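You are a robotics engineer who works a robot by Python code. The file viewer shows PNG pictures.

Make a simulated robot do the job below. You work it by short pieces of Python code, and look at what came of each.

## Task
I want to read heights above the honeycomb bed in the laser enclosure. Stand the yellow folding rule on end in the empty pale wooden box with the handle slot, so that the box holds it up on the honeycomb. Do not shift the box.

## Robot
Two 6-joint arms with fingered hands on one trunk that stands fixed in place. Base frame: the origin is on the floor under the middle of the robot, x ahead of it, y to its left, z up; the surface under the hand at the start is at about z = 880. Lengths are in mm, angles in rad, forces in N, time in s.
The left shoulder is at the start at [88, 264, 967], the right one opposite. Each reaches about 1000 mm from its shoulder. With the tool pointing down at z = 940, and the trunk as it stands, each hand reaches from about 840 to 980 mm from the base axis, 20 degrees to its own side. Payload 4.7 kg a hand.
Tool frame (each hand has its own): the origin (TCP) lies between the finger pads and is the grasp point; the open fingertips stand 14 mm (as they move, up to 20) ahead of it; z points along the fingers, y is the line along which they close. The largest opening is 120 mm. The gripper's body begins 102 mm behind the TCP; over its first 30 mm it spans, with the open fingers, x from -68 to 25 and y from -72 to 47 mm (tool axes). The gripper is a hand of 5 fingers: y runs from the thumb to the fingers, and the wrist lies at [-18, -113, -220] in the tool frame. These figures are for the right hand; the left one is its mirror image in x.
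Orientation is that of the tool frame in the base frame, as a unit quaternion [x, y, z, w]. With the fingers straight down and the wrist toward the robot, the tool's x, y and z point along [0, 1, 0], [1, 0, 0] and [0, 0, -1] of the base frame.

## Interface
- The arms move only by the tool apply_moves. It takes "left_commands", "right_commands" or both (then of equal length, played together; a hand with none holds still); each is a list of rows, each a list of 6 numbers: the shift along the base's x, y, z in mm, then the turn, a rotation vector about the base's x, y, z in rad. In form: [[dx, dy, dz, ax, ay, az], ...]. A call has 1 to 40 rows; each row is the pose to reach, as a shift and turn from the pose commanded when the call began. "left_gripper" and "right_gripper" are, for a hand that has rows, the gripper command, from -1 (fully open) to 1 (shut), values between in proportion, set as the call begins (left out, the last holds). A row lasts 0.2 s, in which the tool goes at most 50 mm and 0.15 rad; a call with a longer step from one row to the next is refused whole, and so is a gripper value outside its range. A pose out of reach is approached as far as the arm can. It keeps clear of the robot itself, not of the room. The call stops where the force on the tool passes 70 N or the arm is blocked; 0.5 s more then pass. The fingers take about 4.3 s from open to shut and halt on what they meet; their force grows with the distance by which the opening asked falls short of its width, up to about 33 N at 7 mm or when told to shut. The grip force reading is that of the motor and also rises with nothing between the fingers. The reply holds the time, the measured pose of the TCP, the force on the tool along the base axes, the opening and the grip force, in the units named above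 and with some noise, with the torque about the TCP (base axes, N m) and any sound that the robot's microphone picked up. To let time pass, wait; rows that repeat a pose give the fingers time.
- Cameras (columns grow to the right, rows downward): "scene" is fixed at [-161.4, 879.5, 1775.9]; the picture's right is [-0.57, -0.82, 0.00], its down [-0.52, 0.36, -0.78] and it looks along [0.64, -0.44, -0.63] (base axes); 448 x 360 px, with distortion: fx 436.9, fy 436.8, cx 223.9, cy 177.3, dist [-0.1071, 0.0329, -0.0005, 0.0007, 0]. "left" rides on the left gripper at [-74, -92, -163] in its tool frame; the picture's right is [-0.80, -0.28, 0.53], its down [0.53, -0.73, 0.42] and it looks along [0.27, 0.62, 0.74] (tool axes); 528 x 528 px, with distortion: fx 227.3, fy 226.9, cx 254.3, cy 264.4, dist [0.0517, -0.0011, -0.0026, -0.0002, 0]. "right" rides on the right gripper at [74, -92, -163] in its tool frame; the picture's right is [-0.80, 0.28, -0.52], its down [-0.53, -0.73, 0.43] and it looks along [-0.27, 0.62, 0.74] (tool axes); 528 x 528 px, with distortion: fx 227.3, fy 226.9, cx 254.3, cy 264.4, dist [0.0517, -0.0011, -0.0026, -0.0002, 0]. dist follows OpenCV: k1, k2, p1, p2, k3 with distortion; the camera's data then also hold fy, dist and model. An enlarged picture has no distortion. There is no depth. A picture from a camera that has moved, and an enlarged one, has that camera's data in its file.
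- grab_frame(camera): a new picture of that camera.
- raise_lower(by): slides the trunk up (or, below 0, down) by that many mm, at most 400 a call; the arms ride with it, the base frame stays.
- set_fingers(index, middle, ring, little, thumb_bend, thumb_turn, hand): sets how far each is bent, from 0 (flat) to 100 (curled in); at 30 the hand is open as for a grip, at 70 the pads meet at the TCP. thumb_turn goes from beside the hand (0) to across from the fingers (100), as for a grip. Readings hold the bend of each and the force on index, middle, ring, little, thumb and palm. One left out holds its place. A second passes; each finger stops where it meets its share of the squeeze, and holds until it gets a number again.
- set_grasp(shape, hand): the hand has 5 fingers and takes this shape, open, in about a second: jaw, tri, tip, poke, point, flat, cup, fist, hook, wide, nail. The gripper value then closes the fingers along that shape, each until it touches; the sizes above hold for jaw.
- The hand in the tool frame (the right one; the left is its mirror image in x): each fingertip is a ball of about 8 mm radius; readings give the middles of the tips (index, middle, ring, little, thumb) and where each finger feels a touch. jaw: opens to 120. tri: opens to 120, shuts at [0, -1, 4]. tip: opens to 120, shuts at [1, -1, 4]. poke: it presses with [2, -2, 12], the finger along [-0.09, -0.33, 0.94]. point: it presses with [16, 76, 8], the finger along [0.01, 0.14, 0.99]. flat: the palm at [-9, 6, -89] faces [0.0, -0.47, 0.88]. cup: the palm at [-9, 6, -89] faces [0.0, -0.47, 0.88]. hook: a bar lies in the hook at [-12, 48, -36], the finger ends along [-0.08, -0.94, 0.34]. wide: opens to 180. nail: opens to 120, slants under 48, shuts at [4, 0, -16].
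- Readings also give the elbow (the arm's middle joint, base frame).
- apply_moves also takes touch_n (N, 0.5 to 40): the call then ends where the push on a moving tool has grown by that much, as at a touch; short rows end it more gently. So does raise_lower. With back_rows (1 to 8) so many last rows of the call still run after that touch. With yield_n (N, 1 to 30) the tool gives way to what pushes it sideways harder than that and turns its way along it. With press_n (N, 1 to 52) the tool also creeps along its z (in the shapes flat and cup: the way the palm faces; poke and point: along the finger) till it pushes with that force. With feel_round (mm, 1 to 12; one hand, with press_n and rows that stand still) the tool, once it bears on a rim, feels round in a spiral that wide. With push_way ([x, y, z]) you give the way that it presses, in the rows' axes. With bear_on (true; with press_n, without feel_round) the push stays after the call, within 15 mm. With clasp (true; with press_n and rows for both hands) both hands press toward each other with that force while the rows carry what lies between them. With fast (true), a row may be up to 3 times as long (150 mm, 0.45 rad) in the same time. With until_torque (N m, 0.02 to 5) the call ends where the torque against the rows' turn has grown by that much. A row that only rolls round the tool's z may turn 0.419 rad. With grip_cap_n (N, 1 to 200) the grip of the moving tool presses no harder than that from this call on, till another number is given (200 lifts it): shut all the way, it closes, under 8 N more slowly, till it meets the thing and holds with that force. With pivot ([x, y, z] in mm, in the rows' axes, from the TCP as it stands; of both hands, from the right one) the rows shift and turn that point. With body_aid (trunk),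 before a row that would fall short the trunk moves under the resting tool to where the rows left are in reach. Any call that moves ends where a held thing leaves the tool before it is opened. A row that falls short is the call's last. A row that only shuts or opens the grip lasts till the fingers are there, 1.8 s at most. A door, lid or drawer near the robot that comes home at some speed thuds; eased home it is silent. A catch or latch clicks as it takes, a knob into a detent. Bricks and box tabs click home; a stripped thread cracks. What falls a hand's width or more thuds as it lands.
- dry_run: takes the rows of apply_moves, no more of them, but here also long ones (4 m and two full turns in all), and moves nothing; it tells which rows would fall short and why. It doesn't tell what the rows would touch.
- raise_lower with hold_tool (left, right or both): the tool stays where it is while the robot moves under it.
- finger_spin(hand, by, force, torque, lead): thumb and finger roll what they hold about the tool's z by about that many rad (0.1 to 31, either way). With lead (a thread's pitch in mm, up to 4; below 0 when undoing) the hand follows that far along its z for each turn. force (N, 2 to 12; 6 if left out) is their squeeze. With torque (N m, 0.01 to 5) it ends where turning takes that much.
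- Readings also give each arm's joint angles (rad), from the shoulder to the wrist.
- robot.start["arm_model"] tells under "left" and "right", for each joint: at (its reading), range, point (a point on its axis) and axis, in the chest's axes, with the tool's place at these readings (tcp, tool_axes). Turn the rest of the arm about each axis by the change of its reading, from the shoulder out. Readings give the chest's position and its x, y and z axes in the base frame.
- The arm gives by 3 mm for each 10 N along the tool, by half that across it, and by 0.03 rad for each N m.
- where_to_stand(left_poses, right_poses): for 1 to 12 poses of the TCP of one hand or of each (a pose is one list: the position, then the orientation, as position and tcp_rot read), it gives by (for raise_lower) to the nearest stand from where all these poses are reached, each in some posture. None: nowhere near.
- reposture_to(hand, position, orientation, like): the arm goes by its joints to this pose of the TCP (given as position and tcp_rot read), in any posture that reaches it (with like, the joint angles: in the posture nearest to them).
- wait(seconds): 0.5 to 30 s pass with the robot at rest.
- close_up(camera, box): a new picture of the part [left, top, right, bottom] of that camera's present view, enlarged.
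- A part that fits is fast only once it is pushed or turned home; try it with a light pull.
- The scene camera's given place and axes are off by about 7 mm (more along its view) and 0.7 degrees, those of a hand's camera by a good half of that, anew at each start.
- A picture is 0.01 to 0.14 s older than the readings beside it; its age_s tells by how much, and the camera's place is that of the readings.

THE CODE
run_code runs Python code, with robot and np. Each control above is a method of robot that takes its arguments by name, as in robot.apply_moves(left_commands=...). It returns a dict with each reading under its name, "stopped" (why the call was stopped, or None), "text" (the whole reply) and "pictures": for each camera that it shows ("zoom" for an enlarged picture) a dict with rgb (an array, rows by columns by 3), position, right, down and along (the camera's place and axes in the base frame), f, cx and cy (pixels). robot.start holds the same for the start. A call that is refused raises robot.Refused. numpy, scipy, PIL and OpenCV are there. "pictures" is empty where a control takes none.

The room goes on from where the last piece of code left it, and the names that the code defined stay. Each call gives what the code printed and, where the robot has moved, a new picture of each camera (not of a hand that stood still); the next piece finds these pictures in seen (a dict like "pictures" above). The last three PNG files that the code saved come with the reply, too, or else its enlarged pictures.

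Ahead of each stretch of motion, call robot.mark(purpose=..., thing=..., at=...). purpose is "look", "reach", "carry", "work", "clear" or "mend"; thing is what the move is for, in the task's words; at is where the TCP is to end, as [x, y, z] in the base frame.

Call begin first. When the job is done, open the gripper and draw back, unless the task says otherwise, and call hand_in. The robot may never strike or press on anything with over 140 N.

Request:
begin()

```text
The code runs in /workdir/runs/start0.
t: 0.0
left_position: [333.4, 490.0, 1185.2]
left_tcp_rot: [0.707, 0.707, -0.001, 0.0]
left_force: [0.6, -0.1, 0.3]
left_wrist_torque: [0.0, 0.01, 0.01]
left_finger_gap: 119.7
left_gripper_force: 0.1
left_shape: jaw
left_bend: [30.0, 30.0, 30.0, 30.0, 30.0, 97.0]
left_finger forces: [0.0, 0.0, 0.0, 0.0, 0.0, 0.0]
left_fingertips: [[-7.5, 68.2, 3.7], [13.5, 68.9, 4.7], [33.7, 69.1, 0.1], [51.0, 66.7, -21.5], [0.1, -68.6, 3.0]]
left_joint angles: [0.918, 2.173, 0.0, 1.826, 2.154, -1.676, 0.461]
left_elbow: [5.0, 621.0, 1186.5]
right_position: [708.1, 41.8, 1234.4]
right_tcp_rot: [0.708, 0.707, -0.001, 0.0]
right_force: [-0.5, 0.1, 0.0]
right_wrist_torque: [0.0, -0.03, 0.03]
right_finger_gap: 119.8
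right_gripper_force: 0.0
right_shape: jaw
right_bend: [30.0, 30.0, 30.0, 30.0, 30.0, 97.0]
right_finger forces: [0.0, 0.1, 0.0, 0.1, 0.1, 0.0]
right_fingertips: [[6.9, 68.5, 4.0], [-13.6, 67.6, 4.5], [-33.3, 69.4, 0.1], [-50.6, 67.6, -22.0], [-0.3, -69.4, 3.4]]
right_joint angles: [2.11, 0.119, 0.0, 0.614, 0.234, -2.002, 0.468]
right_elbow: [435.1, -112.5, 1199.7]
trunk travel left (down, up): [-435.0, 505.0]
chest position: [3.7, 2.4, 959.2]
chest axes: [[1.0, -0.0002, -0.0031], [0.0002, 1.0, -0.0025], [0.0031, 0.0025, 1.0]]
at 0 s; pictures: scene, right, left
```

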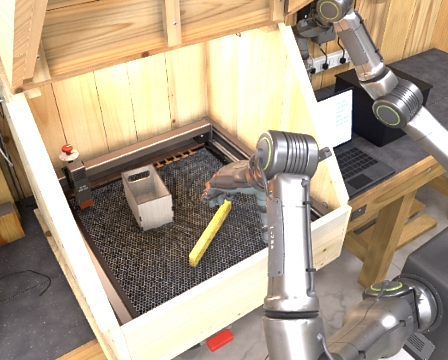

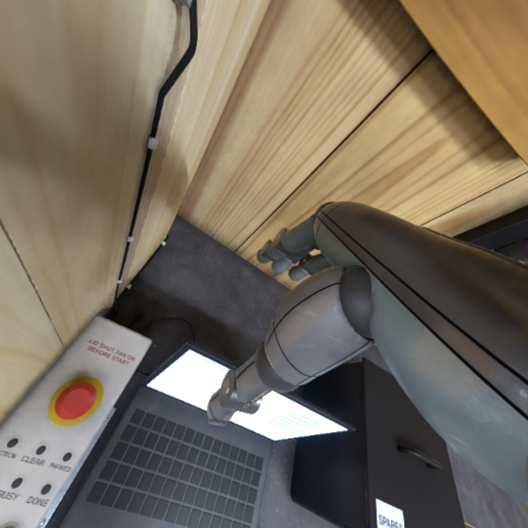

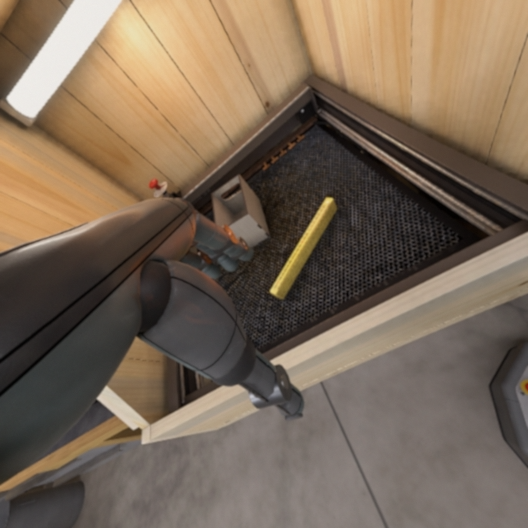

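```python
from PIL import Image
import json
S=robot.start
print(S.keys())
for k,p in S['pictures'].items():
    print(k,{a:(b if a!='rgb' else b.shape) for a,b in p.items()})
print(json.dumps(S['arm_model'],default=lambda o: np.asarray(o).tolist()))
z1=robot.close_up(camera='scene',box=[100,150,250,280])
z2=robot.close_up(camera='left',box=[190,160,350,320])
for z in (z1,z2):
    print({a:(b if a!='rgb' else b.shape) for a,b in z['pictures']['zoom'].items()})
```

```text
dict_keys(['stopped', 'text', 't', 'left_position', 'left_tcp_rot', 'left_force', 'left_wrist_torque', 'left_finger_gap', 'left_gripper_force', 'left_shape', 'left_bend', 'left_finger forces', 'left_fingertips', 'left_joint angles', 'left_elbow', 'right_position', 'right_tcp_rot', 'right_force', 'right_wrist_torque', 'right_finger_gap', 'right_gripper_force', 'right_shape', 'right_bend', 'right_finger forces', 'right_fingertips', 'right_joint angles', 'right_elbow', 'trunk travel left (down, up)', 'chest position', 'chest axes', 'pictures', 'arm_model'])
scene {'position': array([-161.4,  879.5, 1775.9]), 'right': array([-0.5716, -0.8206,  0.    ]), 'down': array([-0.5169,  0.3601, -0.7766]), 'along': array([ 0.6373, -0.4439, -0.63  ]), 'f': 436.9, 'cx': 223.9, 'cy': 177.3, 'fy': 436.8, 'dist': array([-0.1071,  0.0329, -0.0005,  0.0007,  0.    ]), 'model': 'radial', 'age_s': 0.032, 'rgb': (360, 448, 3)}
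right {'position': array([ 617. ,  115.7, 1396.2]), 'right': array([ 0.2798, -0.8029,  0.5263]), 'down': array([-0.7327, -0.5328, -0.4235]), 'along': array([ 0.6204, -0.2672, -0.7374]), 'f': 227.3, 'cx': 254.3, 'cy': 264.4, 'fy': 226.9, 'dist': array([ 0.0517, -0.0011, -0.0026, -0.0002,  0.    ]), 'model': 'radial', 'age_s': 0.02, 'rgb': (528, 528, 3)}
left {'position': array([ 241.5,  415.6, 1349.3]), 'right': array([-0.2814, -0.8043, -0.5234]), 'down': array([-0.7317,  0.5327, -0.4252]), 'along': array([ 0.6209,  0.2633, -0.7384]), 'f': 227.3, 'cx': 254.3, 'cy': 264.4, 'fy': 226.9, 'dist': array([ 0.0517, -0.0011, -0.0026, -0.0002,  0.    ]), 'model': 'radial', 'age_s': 0.025, 'rgb': (528, 528, 3)}
{"left": {"at": [0.91822, 2.17276, 0.0, 1.82561, 2.15443, -1.67517, 0.46112], "range": [[-1.15192, 2.96706], [-0.40143, 2.56563], [0.0, 0.0], [0.03491, 2.51327], [-2.86234, 2.86234], [-2.00713, 2.00713], [-3.00197, 3.00197]], "point": [[67.0, 188.8, 1.0], [84.7, 261.8, 9.6], [54.3, 371.6, 68.1], [2.8, 620.3, 229.0], [67.6, 598.7, 314.3], [210.7, 500.0, 451.9], [244.0, 500.2, 408.2]], "axis": [[0.0009, -0.9546, -0.298], [0.6049, -0.2367, 0.7603], [0.0, 0.0, 0.0], [0.76, 0.4566, -0.4625], [-0.6453, 0.4453, -0.6208], [-0.3542, -0.8943, -0.2734], [-0.606, -0.0032, 0.7955]], "slides": [false, false, false, false, false, false, false], "tcp": [325.3, 483.1, 232.1], "tool_axes": [[0.0002, 1.0, 0.0041], [1.0, -0.0002, 0.0052], [0.0052, 0.0041, -1.0]]}, "right": {"at": [2.1108, 0.11938, 0.0, 0.61366, 0.23353, -2.00277, 0.4681], "range": [[-1.15192, 2.96706], [-0.40143, 2.56563], [0.0, 0.0], [0.03491, 2.51327], [-2.86234, 2.86234], [-2.00713, 2.00713], [-3.00197, 3.00197]], "point": [[67.0, -193.7, 0.1], [86.0, -259.4, 32.2], [193.9, -218.4, 87.8], [429.0, -114.6, 243.9], [499.2, -72.9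, 316.5], [585.9, 17.2, 499.5], [619.2, 17.4, 455.8]], "axis": [[-0.0009, -0.9561, 0.2931], [0.5168, -0.2514, -0.8184], [0.0, 0.0, 0.0], [0.1529, -0.9135, 0.3771], [0.3912, 0.4064, 0.8258], [0.3587, -0.8936, 0.2698], [0.606, 0.003, -0.7955]], "slides": [false, false, false, false, false, false, false], "tcp": [700.5, 35.9, 279.9], "tool_axes": [[0.0002, 1.0, 0.004], [1.0, -0.0002, 0.0052], [0.0052, 0.004, -1.0]]}}
{'position': array([-161.4,  879.5, 1775.9]), 'right': array([-0.5716, -0.8206,  0.    ]), 'down': array([-0.5169,  0.3601, -0.7766]), 'along': array([ 0.6373, -0.4439, -0.63  ]), 'f': 1187.6, 'cx': 359.2, 'cy': 74.9, 'age_s': 0.032, 'rgb': (358, 448, 3)}
{'position': array([ 241.5,  415.6, 1349.3]), 'right': array([-0.2814, -0.8043, -0.5234]), 'down': array([-0.7317,  0.5327, -0.4252]), 'along': array([ 0.6209,  0.2633, -0.7384]), 'f': 755.8, 'cx': 212.6, 'cy': 342.9, 'age_s': 0.025, 'rgb': (528, 528, 3)}
at 0 s; pictures: 002_zoom.png, 003_zoom.png
```

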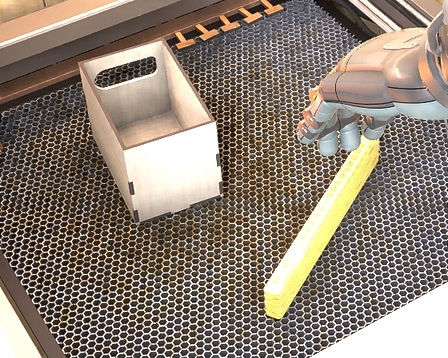

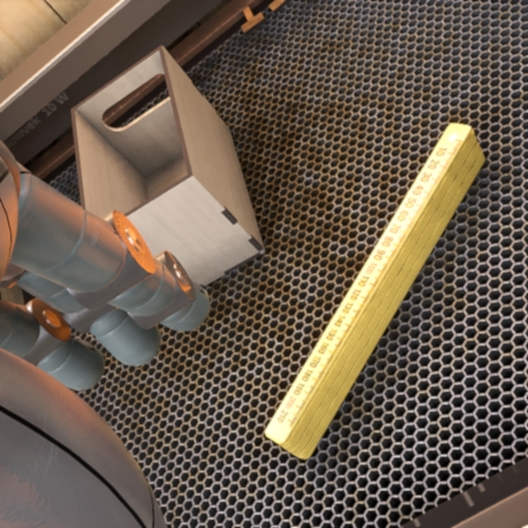

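```python
import cv2
def save(p,name,s=2):
    im=Image.fromarray(p['rgb']); im=im.resize((im.width*s,im.height*s),Image.LANCZOS); im.save(name)
A=robot.close_up(camera='scene',box=[110,160,190,235])['pictures']['zoom']
B=robot.close_up(camera='left',box=[200,168,285,253])['pictures']['zoom']
C=robot.close_up(camera='scene',box=[170,190,255,275])['pictures']['zoom']
save(A,'A.png');save(B,'B.png');save(C,'C.png')
for p in (A,B,C): print(p['rgb'].shape,p['f'],p['cx'],p['cy'])
```

```text
(358, 448, 3) 2066.8 576.2 82.4
(528, 528, 3) 1415.1 337.0 596.3
(358, 448, 3) 1826.6 272.1 -53.2
at 0 s; pictures: A.png, B.png, C.png
```

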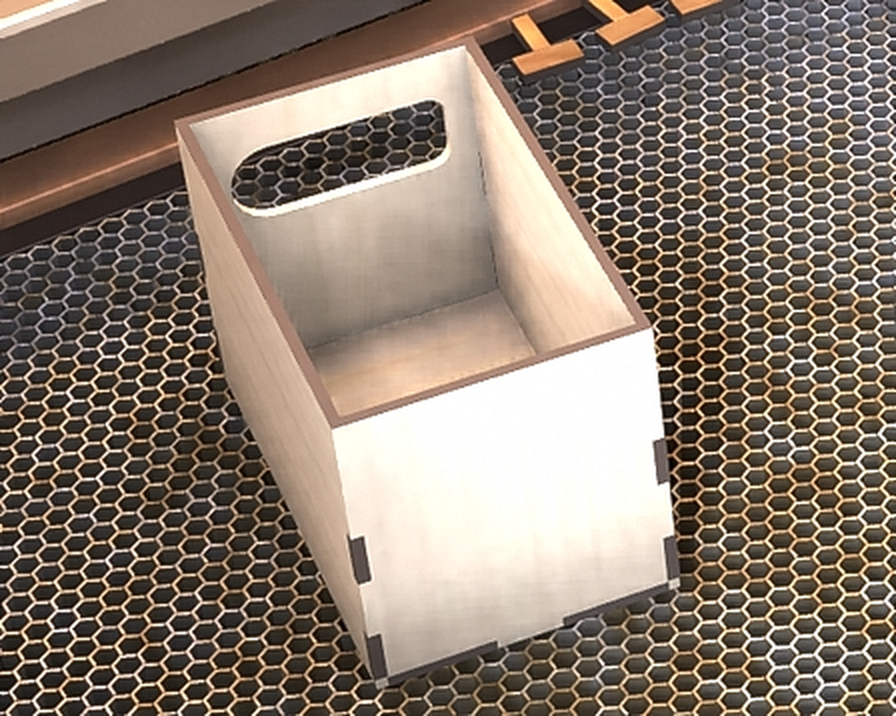

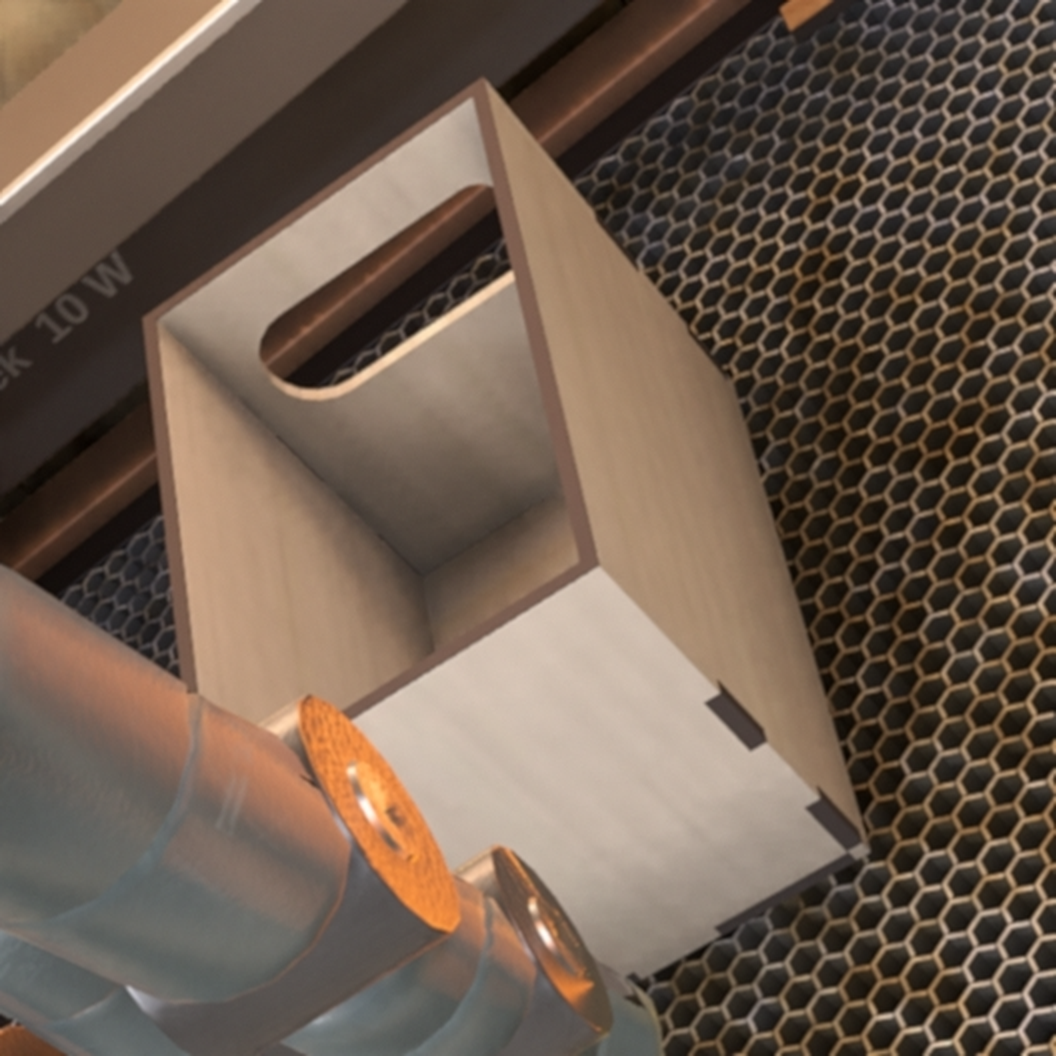

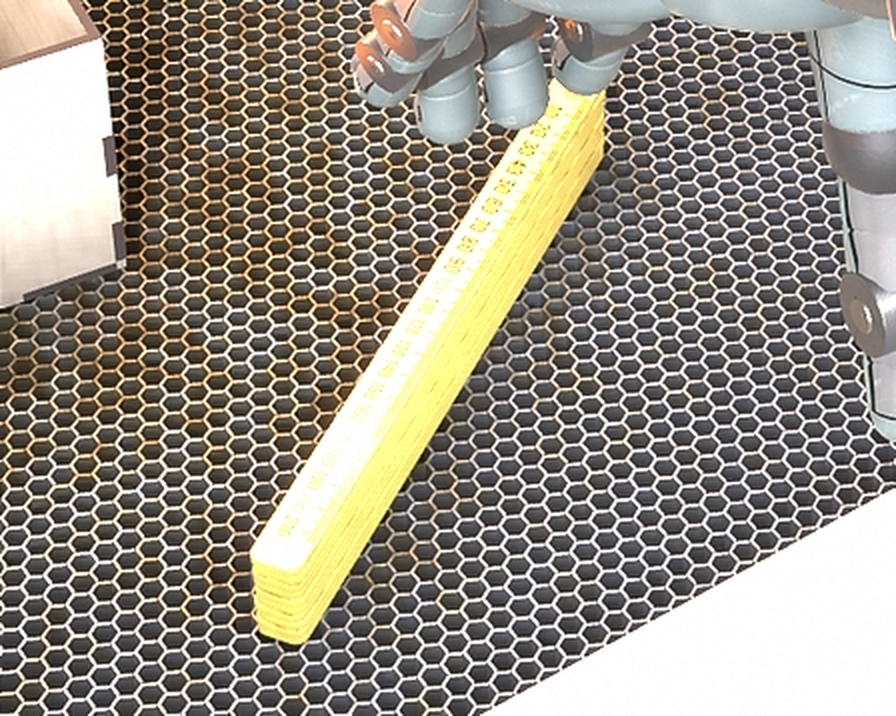

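```python
def ray(p,u,v,s=1):
    u=(u+0.5)/s-0.5; v=(v+0.5)/s-0.5
    if 'dist' in p:
        K=np.array([[p['f'],0,p['cx']],[0,p['fy'],p['cy']],[0,0,1]])
        x,y=cv2.undistortPoints(np.array([[[u,v]]],float),K,np.array(p['dist']))[0,0]
    else:
        x=(u-p['cx'])/p['f'];y=(v-p['cy'])/p['f']
    d=p['right']*x+p['down']*y+p['along']
    return np.array(p['position'],float),d/np.linalg.norm(d)
def tri(*rs):
    M=np.zeros((3,3));b=np.zeros(3)
    for o,d in rs:
        P=np.eye(3)-np.outer(d,d);M+=P;b+=P@o
    X=np.linalg.solve(M,b)
    return X,[round(float(np.linalg.norm(np.cross(X-o,d))),1) for o,d in rs]
def onz(r,z):
    o,d=r;return o+d*(z-o[2])/d[2]
def proj(p,X):
    X=np.atleast_2d(X)-p['position']
    c=np.stack([X@p['right'],X@p['down'],X@p['along']],1)
    x=c[:,0]/c[:,2];y=c[:,1]/c[:,2]
    if 'dist' in p:
        k1,k2,p1,p2,k3=p['dist'];r2=x*x+y*y;k=1+k1*r2+k2*r2*r2
        x,y=x*k+2*p1*x*y+p2*(r2+2*x*x),y*k+p1*(r2+2*y*y)+2*p2*x*y
    return np.stack([x*p['f']+p['cx'],y*p.get('fy',p['f'])+p['cy']],1)
np.set_printoptions(precision=1,suppress=True)
pts={'farL':((175,121),(143,320)),'farR':((474,36),(483,77)),'nearR':((652,326),(599,566)),'nearRbot':((680,586),(868,855))}
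for k,(a,b) in pts.items():
    print(k,tri(ray(A,*a,2),ray(B,*b,2)))
D=robot.close_up(camera='left',box=[250,190,360,305])['pictures']['zoom']
save(D,'D.png')
save(S['pictures']['scene'],'S.png',3)
save(S['pictures']['left'],'L.png',2)
```

```text
farL (array([ 783.1,  570.4, 1032.6]), [9.4, 9.4])
farR (array([ 766.5,  480.4, 1035.8]), [10.0, 10.0])
nearR (array([ 628.9,  500.2, 1028.6]), [9.4, 9.4])
nearRbot (array([632.9, 499.7, 924.2]), [9.9, 9.9])
at 0 s; pictures: D.png, S.png, L.png
```

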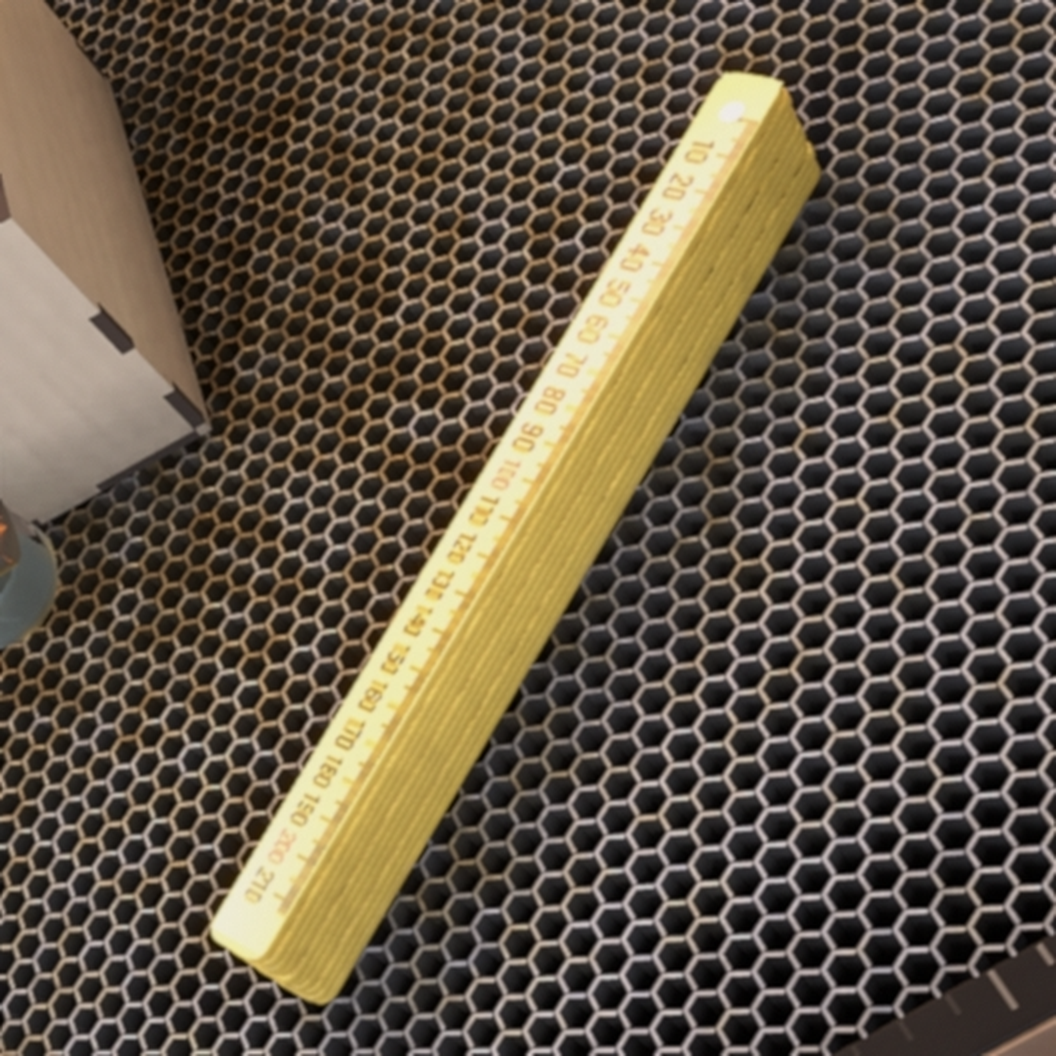

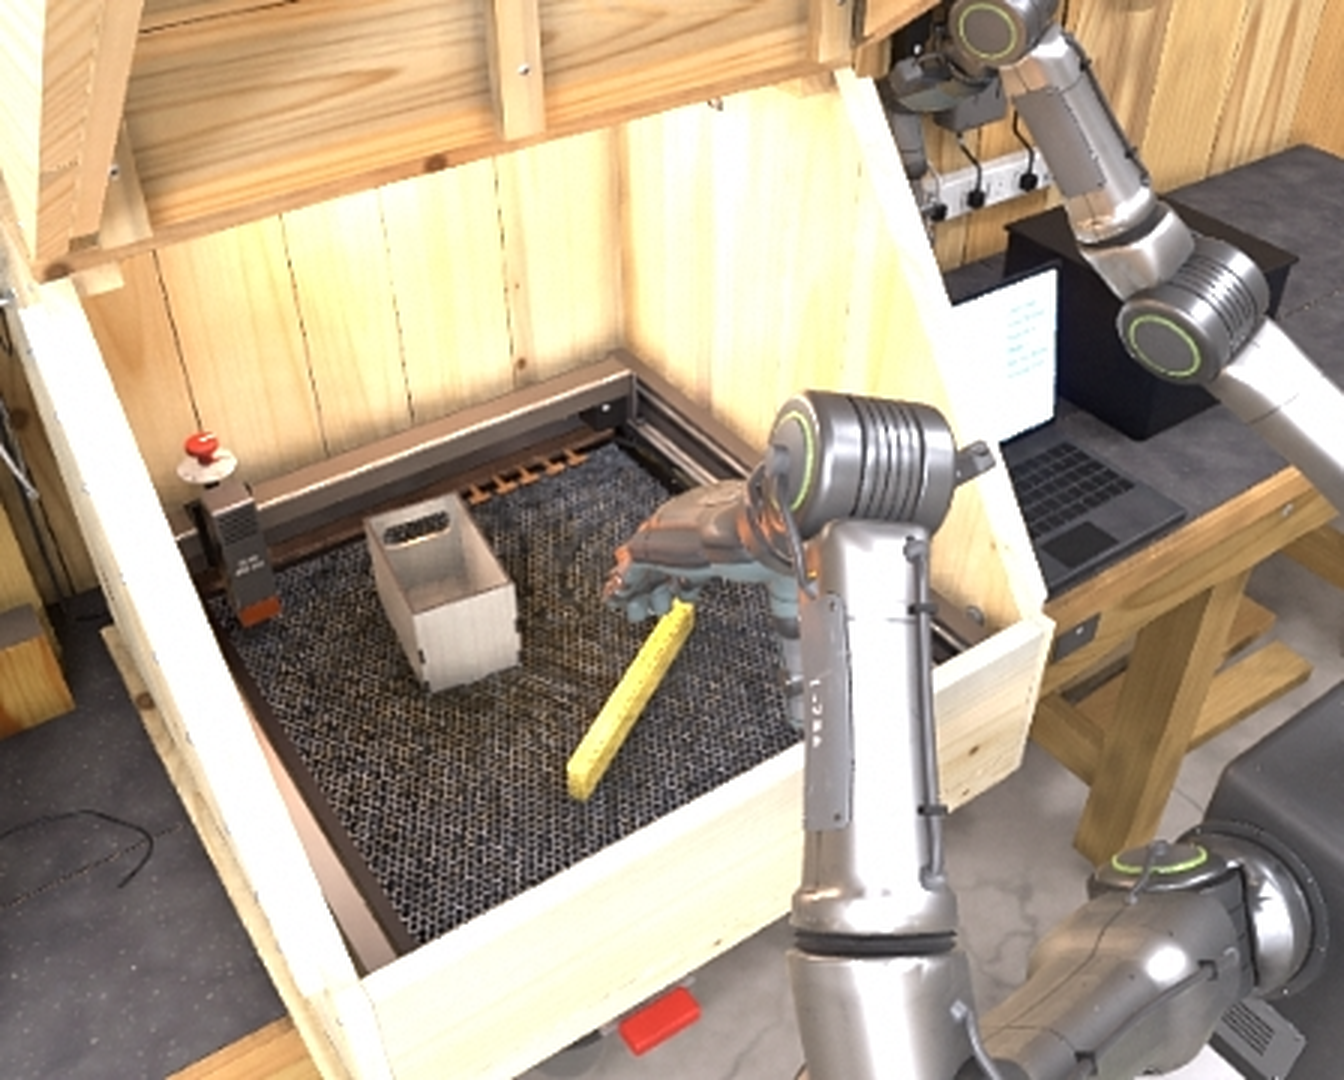

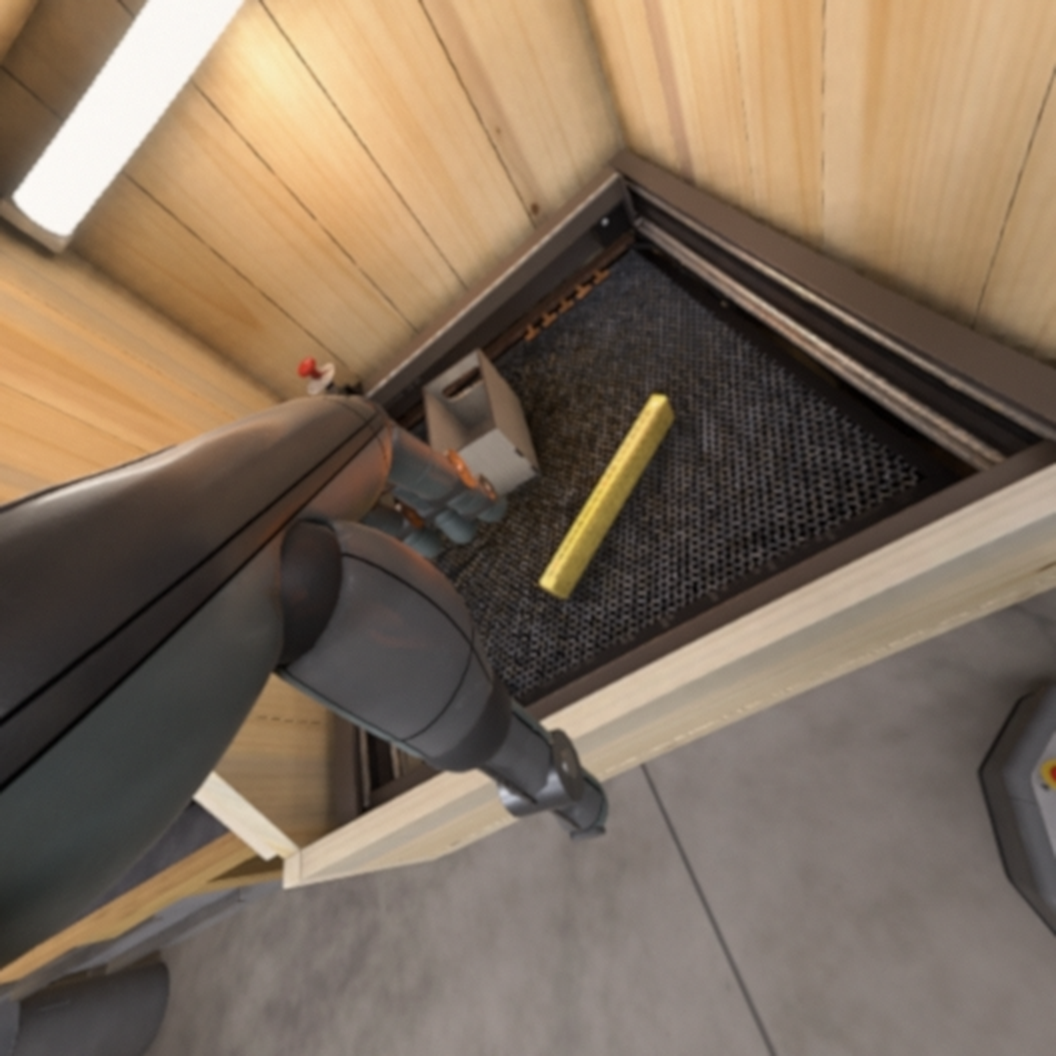

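```python
E=robot.close_up(camera='scene',box=[150,105,230,175])['pictures']['zoom']
F=robot.close_up(camera='left',box=[245,70,355,180])['pictures']['zoom']
G=robot.close_up(camera='scene',box=[195,165,285,250])['pictures']['zoom']
save(E,'E.png');save(F,'F.png');save(G,'G.png')
Sc=S['pictures']['scene'];L0=S['pictures']['left'];R0=S['pictures']['right']
from scipy.spatial.transform import Rotation as Rot
Rl=Rot.from_quat(S['left_tcp_rot']).as_matrix()
tips=np.array(S['left_fingertips'])@Rl.T+S['left_position']
print(tips); print(proj(G,tips)*2+0.5); print(proj(L0,tips)*2+.5)
```

```text
[[ 401.6  482.5 1181.4]
 [ 402.3  503.5 1180.4]
 [ 402.5  523.7 1185. ]
 [ 400.1  541.  1206.5]
 [ 264.8  490.1 1182.3]]
[[328.3 215.2]
 [256.7 248.8]
 [187.1 265.6]
 [129.4 230.6]
 [652.6 553.7]]
[[488.4 510.2]
 [458.5 531.1]
 [424.8 546.8]
 [372.6 551.2]
 [570.5 803.2]]
at 0 s; pictures: E.png, F.png, G.png
```

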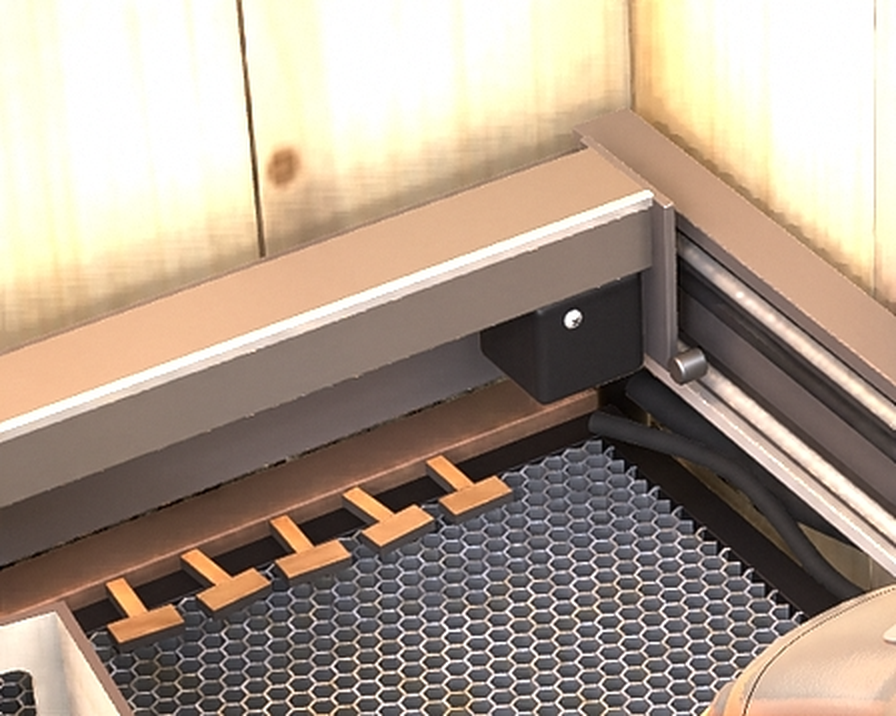

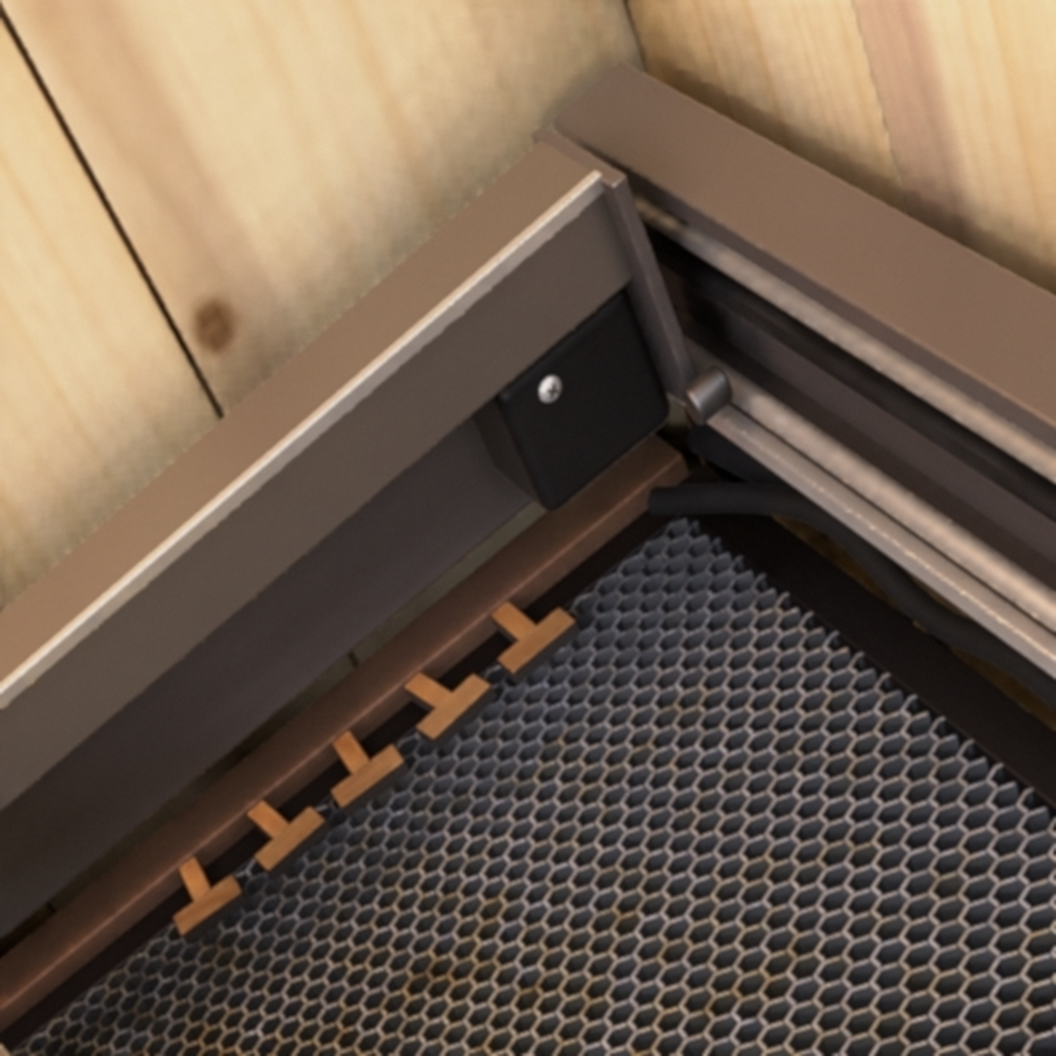

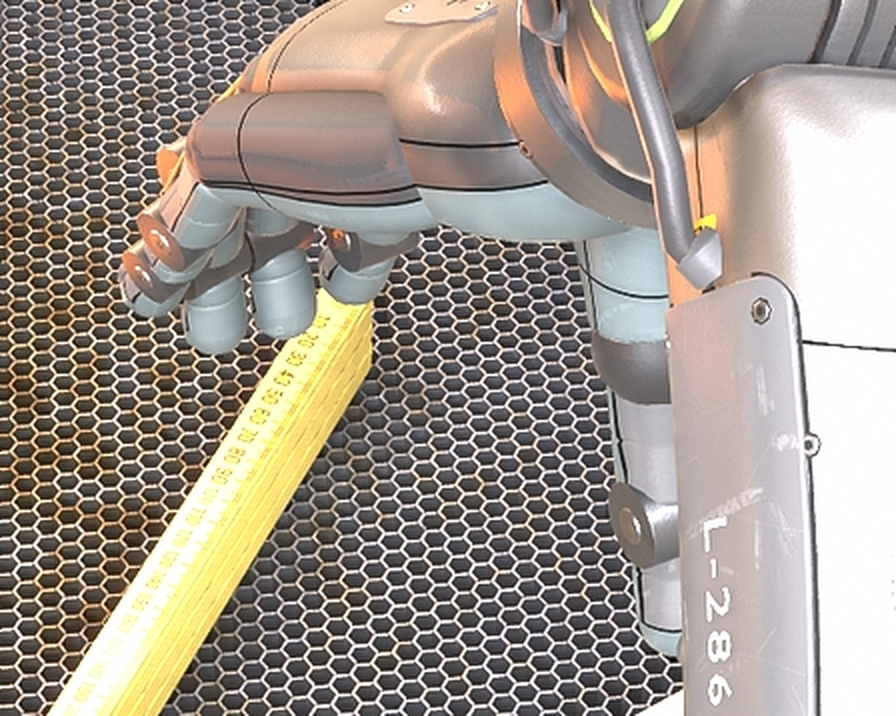

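```python
from scipy.optimize import least_squares
def adj(p,d):
    # d: 3 shift (camera axes) + 3 rotvec (camera axes)
    q=dict(p);M=np.stack([p['right'],p['down'],p['along']],1)
    q['position']=p['position']+M@d[:3]
    M2=M@Rot.from_rotvec(d[3:]).as_matrix()
    q['right'],q['down'],q['along']=M2.T
    return q
obs=[] # (name, pic, cam, u,v, scale, sigma)
def ob(n,p,c,u,v,s=2,sg=2): obs.append((n,p,c,u,v,s,sg))
for k,(a,b) in pts.items():
    ob(k,A,'s',*a);ob(k,B,'l',*b)
ob('nearL',A,'s',332,428);ob('nearLbot',A,'s',379,690);ob('nearLbot',B,'l',637,983,2,4)
ob('screw',E,'s',573,319);ob('screw',F,'l',549,388)
ob('knot',E,'s',284,166);ob('knot',F,'l',213,325,2,3)
ob('T1',E,'s',512,490);ob('T1',F,'l',574,620)
ob('T5',E,'s',116,644);ob('T5',F,'l',184,934)
ob('T3',E,'s',351,555);ob('T3',F,'l',403,760)
ob('rail',E,'s',628,109);ob('rail',F,'l',623,63)
ob('r210',C,'s',288,524,2,3);ob('r210',D,'l',259,886,2,3)
ob('r90',C,'s',455,266,2,3);ob('r90',D,'l',527,437,2,3)
ob('r50',C,'s',504,188,2,3);ob('r50',D,'l',611,295,2,3)
ob('r30',C,'s',528,150,2,3);ob('r30',D,'l',657,222,2,3)
tipobs=[(353,275),(283,310),(216,325),(153,290),(675,625)]
names=sorted(set(o[0] for o in obs))
X0={}
for n in names:
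    rs=[ray(o[1],o[3],o[4],o[5]) for o in obs if o[0]==n]
    X0[n]=tri(*rs)[0] if len(rs)>1 else onz(rs[0],1030)
def res(x):
    d={'s':x[:6],'l':x[6:12]};X={n:x[12+3*i:15+3*i] for i,n in enumerate(names)}
    r=list(d['s']/np.array([4,4,7,.007,.007,.007]))+list(d['l']/np.array([2.3,2.3,4,.004,.004,.004]))
    for n,p,c,u,v,s,sg in obs:
        r+=list(((proj(adj(p,d[c]),X[n])[0]+.5)*s-.5-[u,v])/sg)
    r+=list((((proj(adj(G,d['s']),tips)+.5)*2-.5-np.array(tipobs))/6).ravel())
    for n in ('farR','nearR','nearL'): r.append((X[n][2]-X['farL'][2])/.4)
    r+=list((X['nearR']-X['nearRbot'])[:2]/.5)+list((X['nearL']-X['nearLbot'])[:2]/.5)+[(X['nearRbot'][2]-X['nearLbot'][2])/.5]
    for n in ('r90','r50','r30'): r.append((X[n][2]-X['r210'][2])/.4)
    for n in ('T3','T5'): r.append((X[n][2]-X['T1'][2])/.4)
    return np.array(r)
sol=least_squares(res,np.concatenate([np.zeros(12)]+[X0[n] for n in names]),x_scale='jac')
ds,dl=sol.x[:6],sol.x[6:12]
X={n:sol.x[12+3*i:15+3*i] for i,n in enumerate(names)}
print(sol.cost,ds[:3],np.degrees(ds[3:]),dl[:3],np.degrees(dl[3:]))
cov=np.linalg.inv(sol.jac.T@sol.jac)
for i,n in enumerate(names): print(n,X[n],np.sqrt(np.diag(cov))[12+3*i:15+3*i])
print(np.linalg.norm(X['r210']-X['r30']))
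Dd=adj(D,dl);zt=X['r210'][2]
for uv in [(722,70),(785,85),(210,935),(265,963)]: print(onz(ray(Dd,*uv,2),zt))
for uv in [(820,175),(325,1005)]: print(onz(ray(Dd,*uv,2),X['nearRbot'][2]))
```

```text
441.78221389399846 [  2.4 -16.1   6.3] [-0.1 -0.6 -0.1] [-1.  -0.9 -1.6] [-0.8 -0.3  1. ]
T1 [875.  284.8 930.8] [7.  3.8 4.9]
T3 [874.3 346.1 930.8] [7.  3.3 4.9]
T5 [876.4 429.  930.7] [6.9 2.8 4.9]
farL [ 798.   574.8 1028.6] [5.4 2.  3.6]
farR [ 784.5  482.9 1029. ] [5.3 2.2 3.6]
knot [ 933.6  327.3 1040.3] [7.7 3.6 4.4]
nearL [ 655.   589.  1027.4] [4.3 1.7 3.6]
nearLbot [655.9 586.4 920.9] [4.3 1.8 4.3]
nearR [ 637.8  504.3 1028.6] [4.1 1.9 3.5]
nearRbot [638.7 505.  923.6] [4.1 1.9 4.3]
r210 [480.1 533.6 966.4] [3.  1.7 3.8]
r30 [573.2 383.7 966.3] [3.7 2.5 3.8]
r50 [562.8 400.9 966.3] [3.6 2.4 3.8]
r90 [542.3 433.5 966.3] [3.4 2.2 3.8]
rail [ 927.7  202.9 1021.2] [8.5 4.8 4.8]
screw [ 856.5  269.9 1002.9] [7.2 3.9 4.6]
176.43594319773032
[599.4 351.5 966.4]
[584.4 343.5 966.4]
[475.5 549.  966.4]
[462.1 539.8 966.4]
[591.8 343.2 923.6]
[468.7 544.  923.6]
at 0 s; pictures: none, as the robot has not moved
```

```python
r=sol.fun
print(r[:12])
for i,o in enumerate(obs): print(o[0],o[2],r[12+2*i:14+2*i])
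print(r[12+2*len(obs):])
```

```text
[ 0.6 -4.   0.9 -0.4 -1.4 -0.2 -0.4 -0.4 -0.4 -3.7 -1.4  4.6]
farL s [-2.9  0.5]
farL l [3.2 0.3]
farR s [-1.7 -0.3]
farR l [1.7 0.4]
nearR s [-3.6  1.3]
nearR l [ 0.8 -1.4]
nearRbot s [-4.5  5.6]
nearRbot l [ 5.5 -1.6]
nearL s [ 3.4 -6.2]
nearLbot s [ 7.3 -3.2]
nearLbot l [-20.3   9.3]
screw s [ 0.  -0.1]
screw l [0.  0.1]
knot s [ 0.1 -0.3]
knot l [0.1 0.4]
T1 s [0.2 0.9]
T1 l [-0.4 -0.7]
T5 s [0.2 0.3]
T5 l [-0.3 -0.3]
T3 s [-0.4  0.9]
T3 l [ 0.2 -0.7]
rail s [ 0.1 -0.3]
rail l [0.  0.2]
r210 s [-0.2  2. ]
r210 l [ 0.2 -1.2]
r90 s [0.6 0.4]
r90 l [-0.5 -0.3]
r50 s [0.8 0.3]
r50 l [-0.6 -0.3]
r30 s [1.5 0. ]
r30 l [-1.1 -0.2]
[ 0.2 -0.5 -0.2 -0.6 -0.7 -0.2  0.   0.1  0.7 -0.6  1.   0.1 -3.1 -1.9
 -1.2 -1.8  5.1  5.3 -0.1 -0.1 -0.2  0.1 -0.1]
at 0 s; pictures: none, as the robot has not moved
```

```python
obs=[o for o in obs if not(o[0]=='nearLbot' and o[2]=='l')]
sol=least_squares(res,sol.x,x_scale='jac')
ds,dl=sol.x[:6],sol.x[6:12]
X={n:sol.x[12+3*i:15+3*i] for i,n in enumerate(names)}
print(sol.cost,ds[:3],np.degrees(ds[3:]),dl[:3],np.degrees(dl[3:]))
cov=np.linalg.inv(sol.jac.T@sol.jac)
for i,n in enumerate(names): print(n,X[n],np.sqrt(np.diag(cov))[12+3*i:15+3*i])
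print(np.linalg.norm(X['r210']-X['r30']))
Dd=adj(D,dl);zt=X['r210'][2]
for uv in [(722,70),(785,85),(210,935),(265,963)]: print(onz(ray(Dd,*uv,2),zt))
for uv in [(820,175),(325,1005)]: print(onz(ray(Dd,*uv,2),X['nearRbot'][2]))
H=robot.close_up(camera='scene',box=[0,0,170,136])['pictures']['zoom']
I=robot.close_up(camera='scene',box=[160,0,330,136])['pictures']['zoom']
J=robot.close_up(camera='left',box=[0,0,200,200])['pictures']['zoom']
save(H,'H.png');save(I,'I.png');save(J,'J.png')
```

```text
8.153022927624114 [ 1.  -3.8  0. ] [ 0.7 -0.5 -0.3] [-1.  -0.3  2.5] [-0.1 -0.   0.3]
T1 [884.5 279.2 935.2] [7.1 3.8 4.8]
T3 [882.7 341.2 935.2] [7.  3.4 4.8]
T5 [883.5 424.8 935. ] [6.9 2.8 4.8]
farL [ 801.4  571.9 1032. ] [5.4 2.  3.5]
farR [ 789.6  480.  1032.1] [5.3 2.2 3.5]
knot [ 939.7  324.3 1047. ] [7.7 3.6 4.2]
nearL [ 651.4  592.4 1032. ] [4.2 1.7 3.5]
nearLbot [651.3 592.2 931.7] [4.2 1.8 4.1]
nearR [ 639.5  500.7 1031.9] [4.1 1.9 3.4]
nearRbot [639.5 500.6 931.7] [4.1 1.9 4.1]
r210 [485.8 529.3 964.8] [3.1 1.7 3.8]
r30 [581.7 378.6 964.8] [3.8 2.5 3.8]
r50 [570.9 396.  964.8] [3.7 2.4 3.8]
r90 [549.7 428.9 964.8] [3.5 2.2 3.8]
rail [ 931.3  200.6 1030.9] [8.5 4.8 4.6]
screw [ 861.1  266.8 1010.3] [7.2 3.9 4.5]
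178.60359411745804
[609.7 346.4 964.8]
[594.5 338.4 964.8]
[481.5 544.1 964.8]
[468.2 534.9 964.8]
[594.1 339.2 931.7]
[470.  535.8 931.7]
at 0 s; pictures: H.png, I.png, J.png
```

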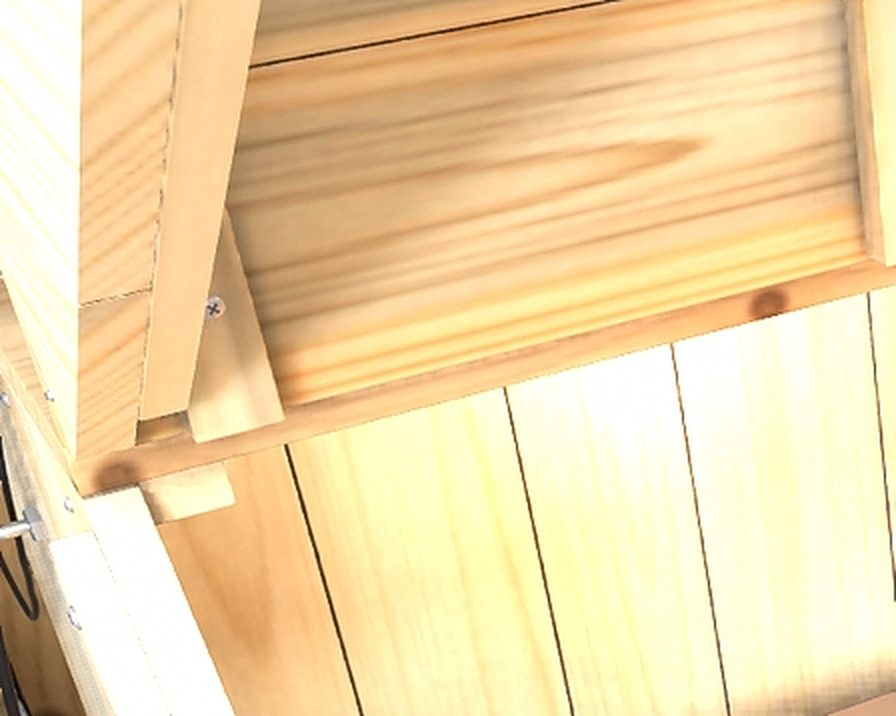

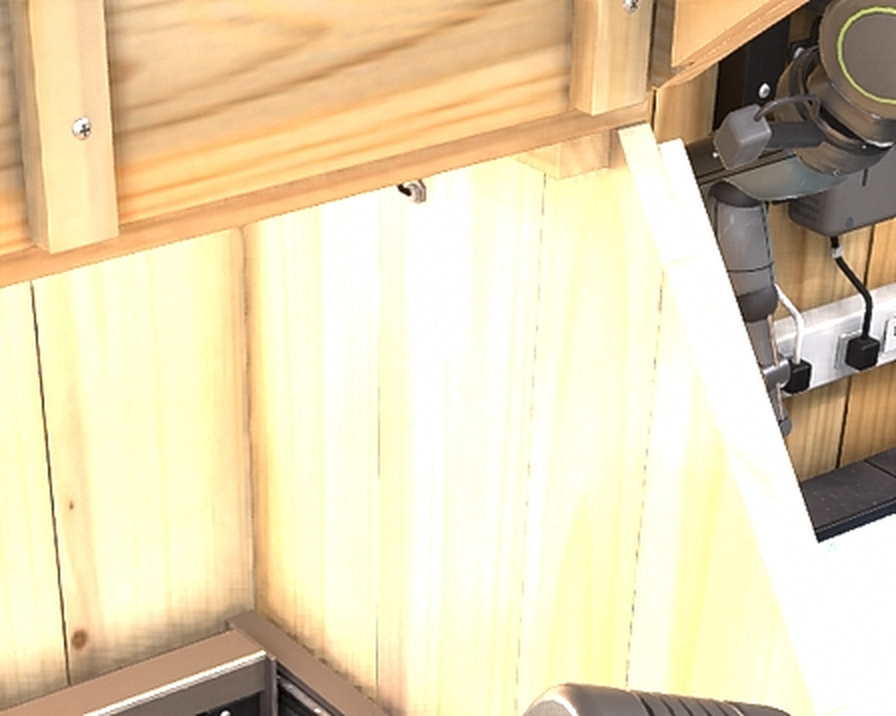

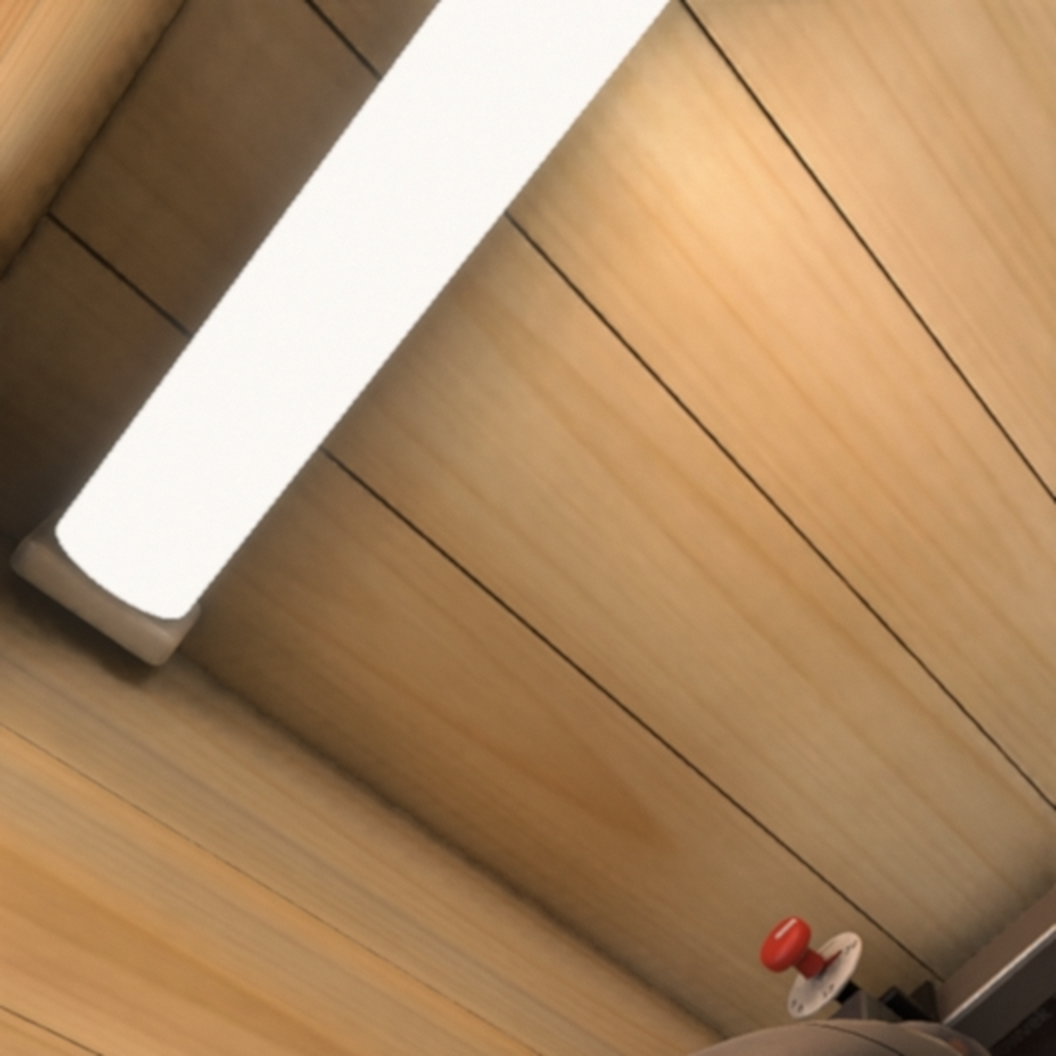

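```python
Sa=adj(Sc,ds);La=adj(L0,dl)
def onax(r,ax,v):
    o,d=r;return o+d*(v-o[ax])/d[ax]
print('front-left top inner',tri(ray(Sa,360,980,3),ray(La,300,850,2)))
print('knob',tri(ray(Sa,202,443,3),ray(adj(J,dl),786,943,2)))
for z in (1020,1030,1040):
    print(z,'scene inner top edge',onz(ray(Sa,360,980,3),z),onz(ray(Sa,800,742,3),z),onz(ray(Sa,1040,612,3),z),onz(ray(Sa,1055,622,3),z))
    print('   left inner',onz(ray(La,300,850,2),z),onz(ray(La,545,720,2),z),onz(ray(La,1055,465,2),z))
Ia=adj(I,ds);Ha=adj(H,ds)
print('back corner',onax(ray(Ia,252,600,2),0,940),onax(ray(Ia,243,230,2),0,940))
for y in (180,190,200):
    print('roof right',onax(ray(Ia,618,130,2),1,y),onax(ray(Ia,610,168,2),1,y),onax(ray(Sa,1040,612,3),1,y))
for z in (1350,1370,1390):
    print('roof edge',onz(ray(Ha,140,486,2),z),onz(ray(Ha,85,497,2),z),onz(ray(Ha,870,293,2),z),onz(ray(Ia,618,130,2),z))
```

```text
front-left top inner (array([ 333.1,  781.3, 1055.5]), [0.6, 0.6])
knob (array([ 874.8,  685.5, 1120.7]), [0.6, 0.6])
1020 scene inner top edge [ 356.5  776.5 1020. ] [ 360.1  403.5 1020. ] [ 359.6  135.5 1020. ] [ 343.   134.3 1020. ]
   left inner [ 344.6  826.1 1020. ] [ 343.9  562.9 1020. ] [ 345.   234.6 1020. ]
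1030 scene inner top edge [ 349.7  777.8 1030. ] [ 353.3  409.7 1030. ] [ 352.8  145.3 1030. ] [ 336.4  144.1 1030. ]
   left inner [ 341.5  813.7 1030. ] [ 340.9  558.4 1030. ] [ 341.9  240.2 1030. ]
1040 scene inner top edge [ 342.9  779.1 1040. ] [ 346.4  416.  1040. ] [ 345.9  155.1 1040. ] [ 329.7  153.9 1040. ]
   left inner [ 338.4  801.2 1040. ] [ 337.8  554.  1040. ] [ 338.8  245.7 1040. ]
back corner [ 940.   195.8 1033.3] [ 940.   194.6 1282.7]
roof right [ 630.6  180.  1424.8] [ 634.2  180.  1406. ] [ 328.4  180.  1065.5]
roof right [ 619.3  190.  1429.9] [ 622.8  190.  1411.3] [ 321.4  190.  1075.7]
roof right [ 607.9  200.  1435. ] [ 611.5  200.  1416.7] [ 314.4  200.  1086. ]
roof edge [ 784.   763.6 1350. ] [ 786.8  785.4 1350. ] [ 792.7  406.8 1350. ] [ 797.7   32.7 1350. ]
roof edge [ 739.9  768.9 1370. ] [ 742.6  789.7 1370. ] [ 748.3  428.8 1370. ] [ 753.    72.1 1370. ]
roof edge [ 695.9  774.2 1390. ] [ 698.5  794.  1390. ] [ 703.9  450.7 1390. ] [ 708.3  111.5 1390. ]
at 0 s; pictures: none, as the robot has not moved
```

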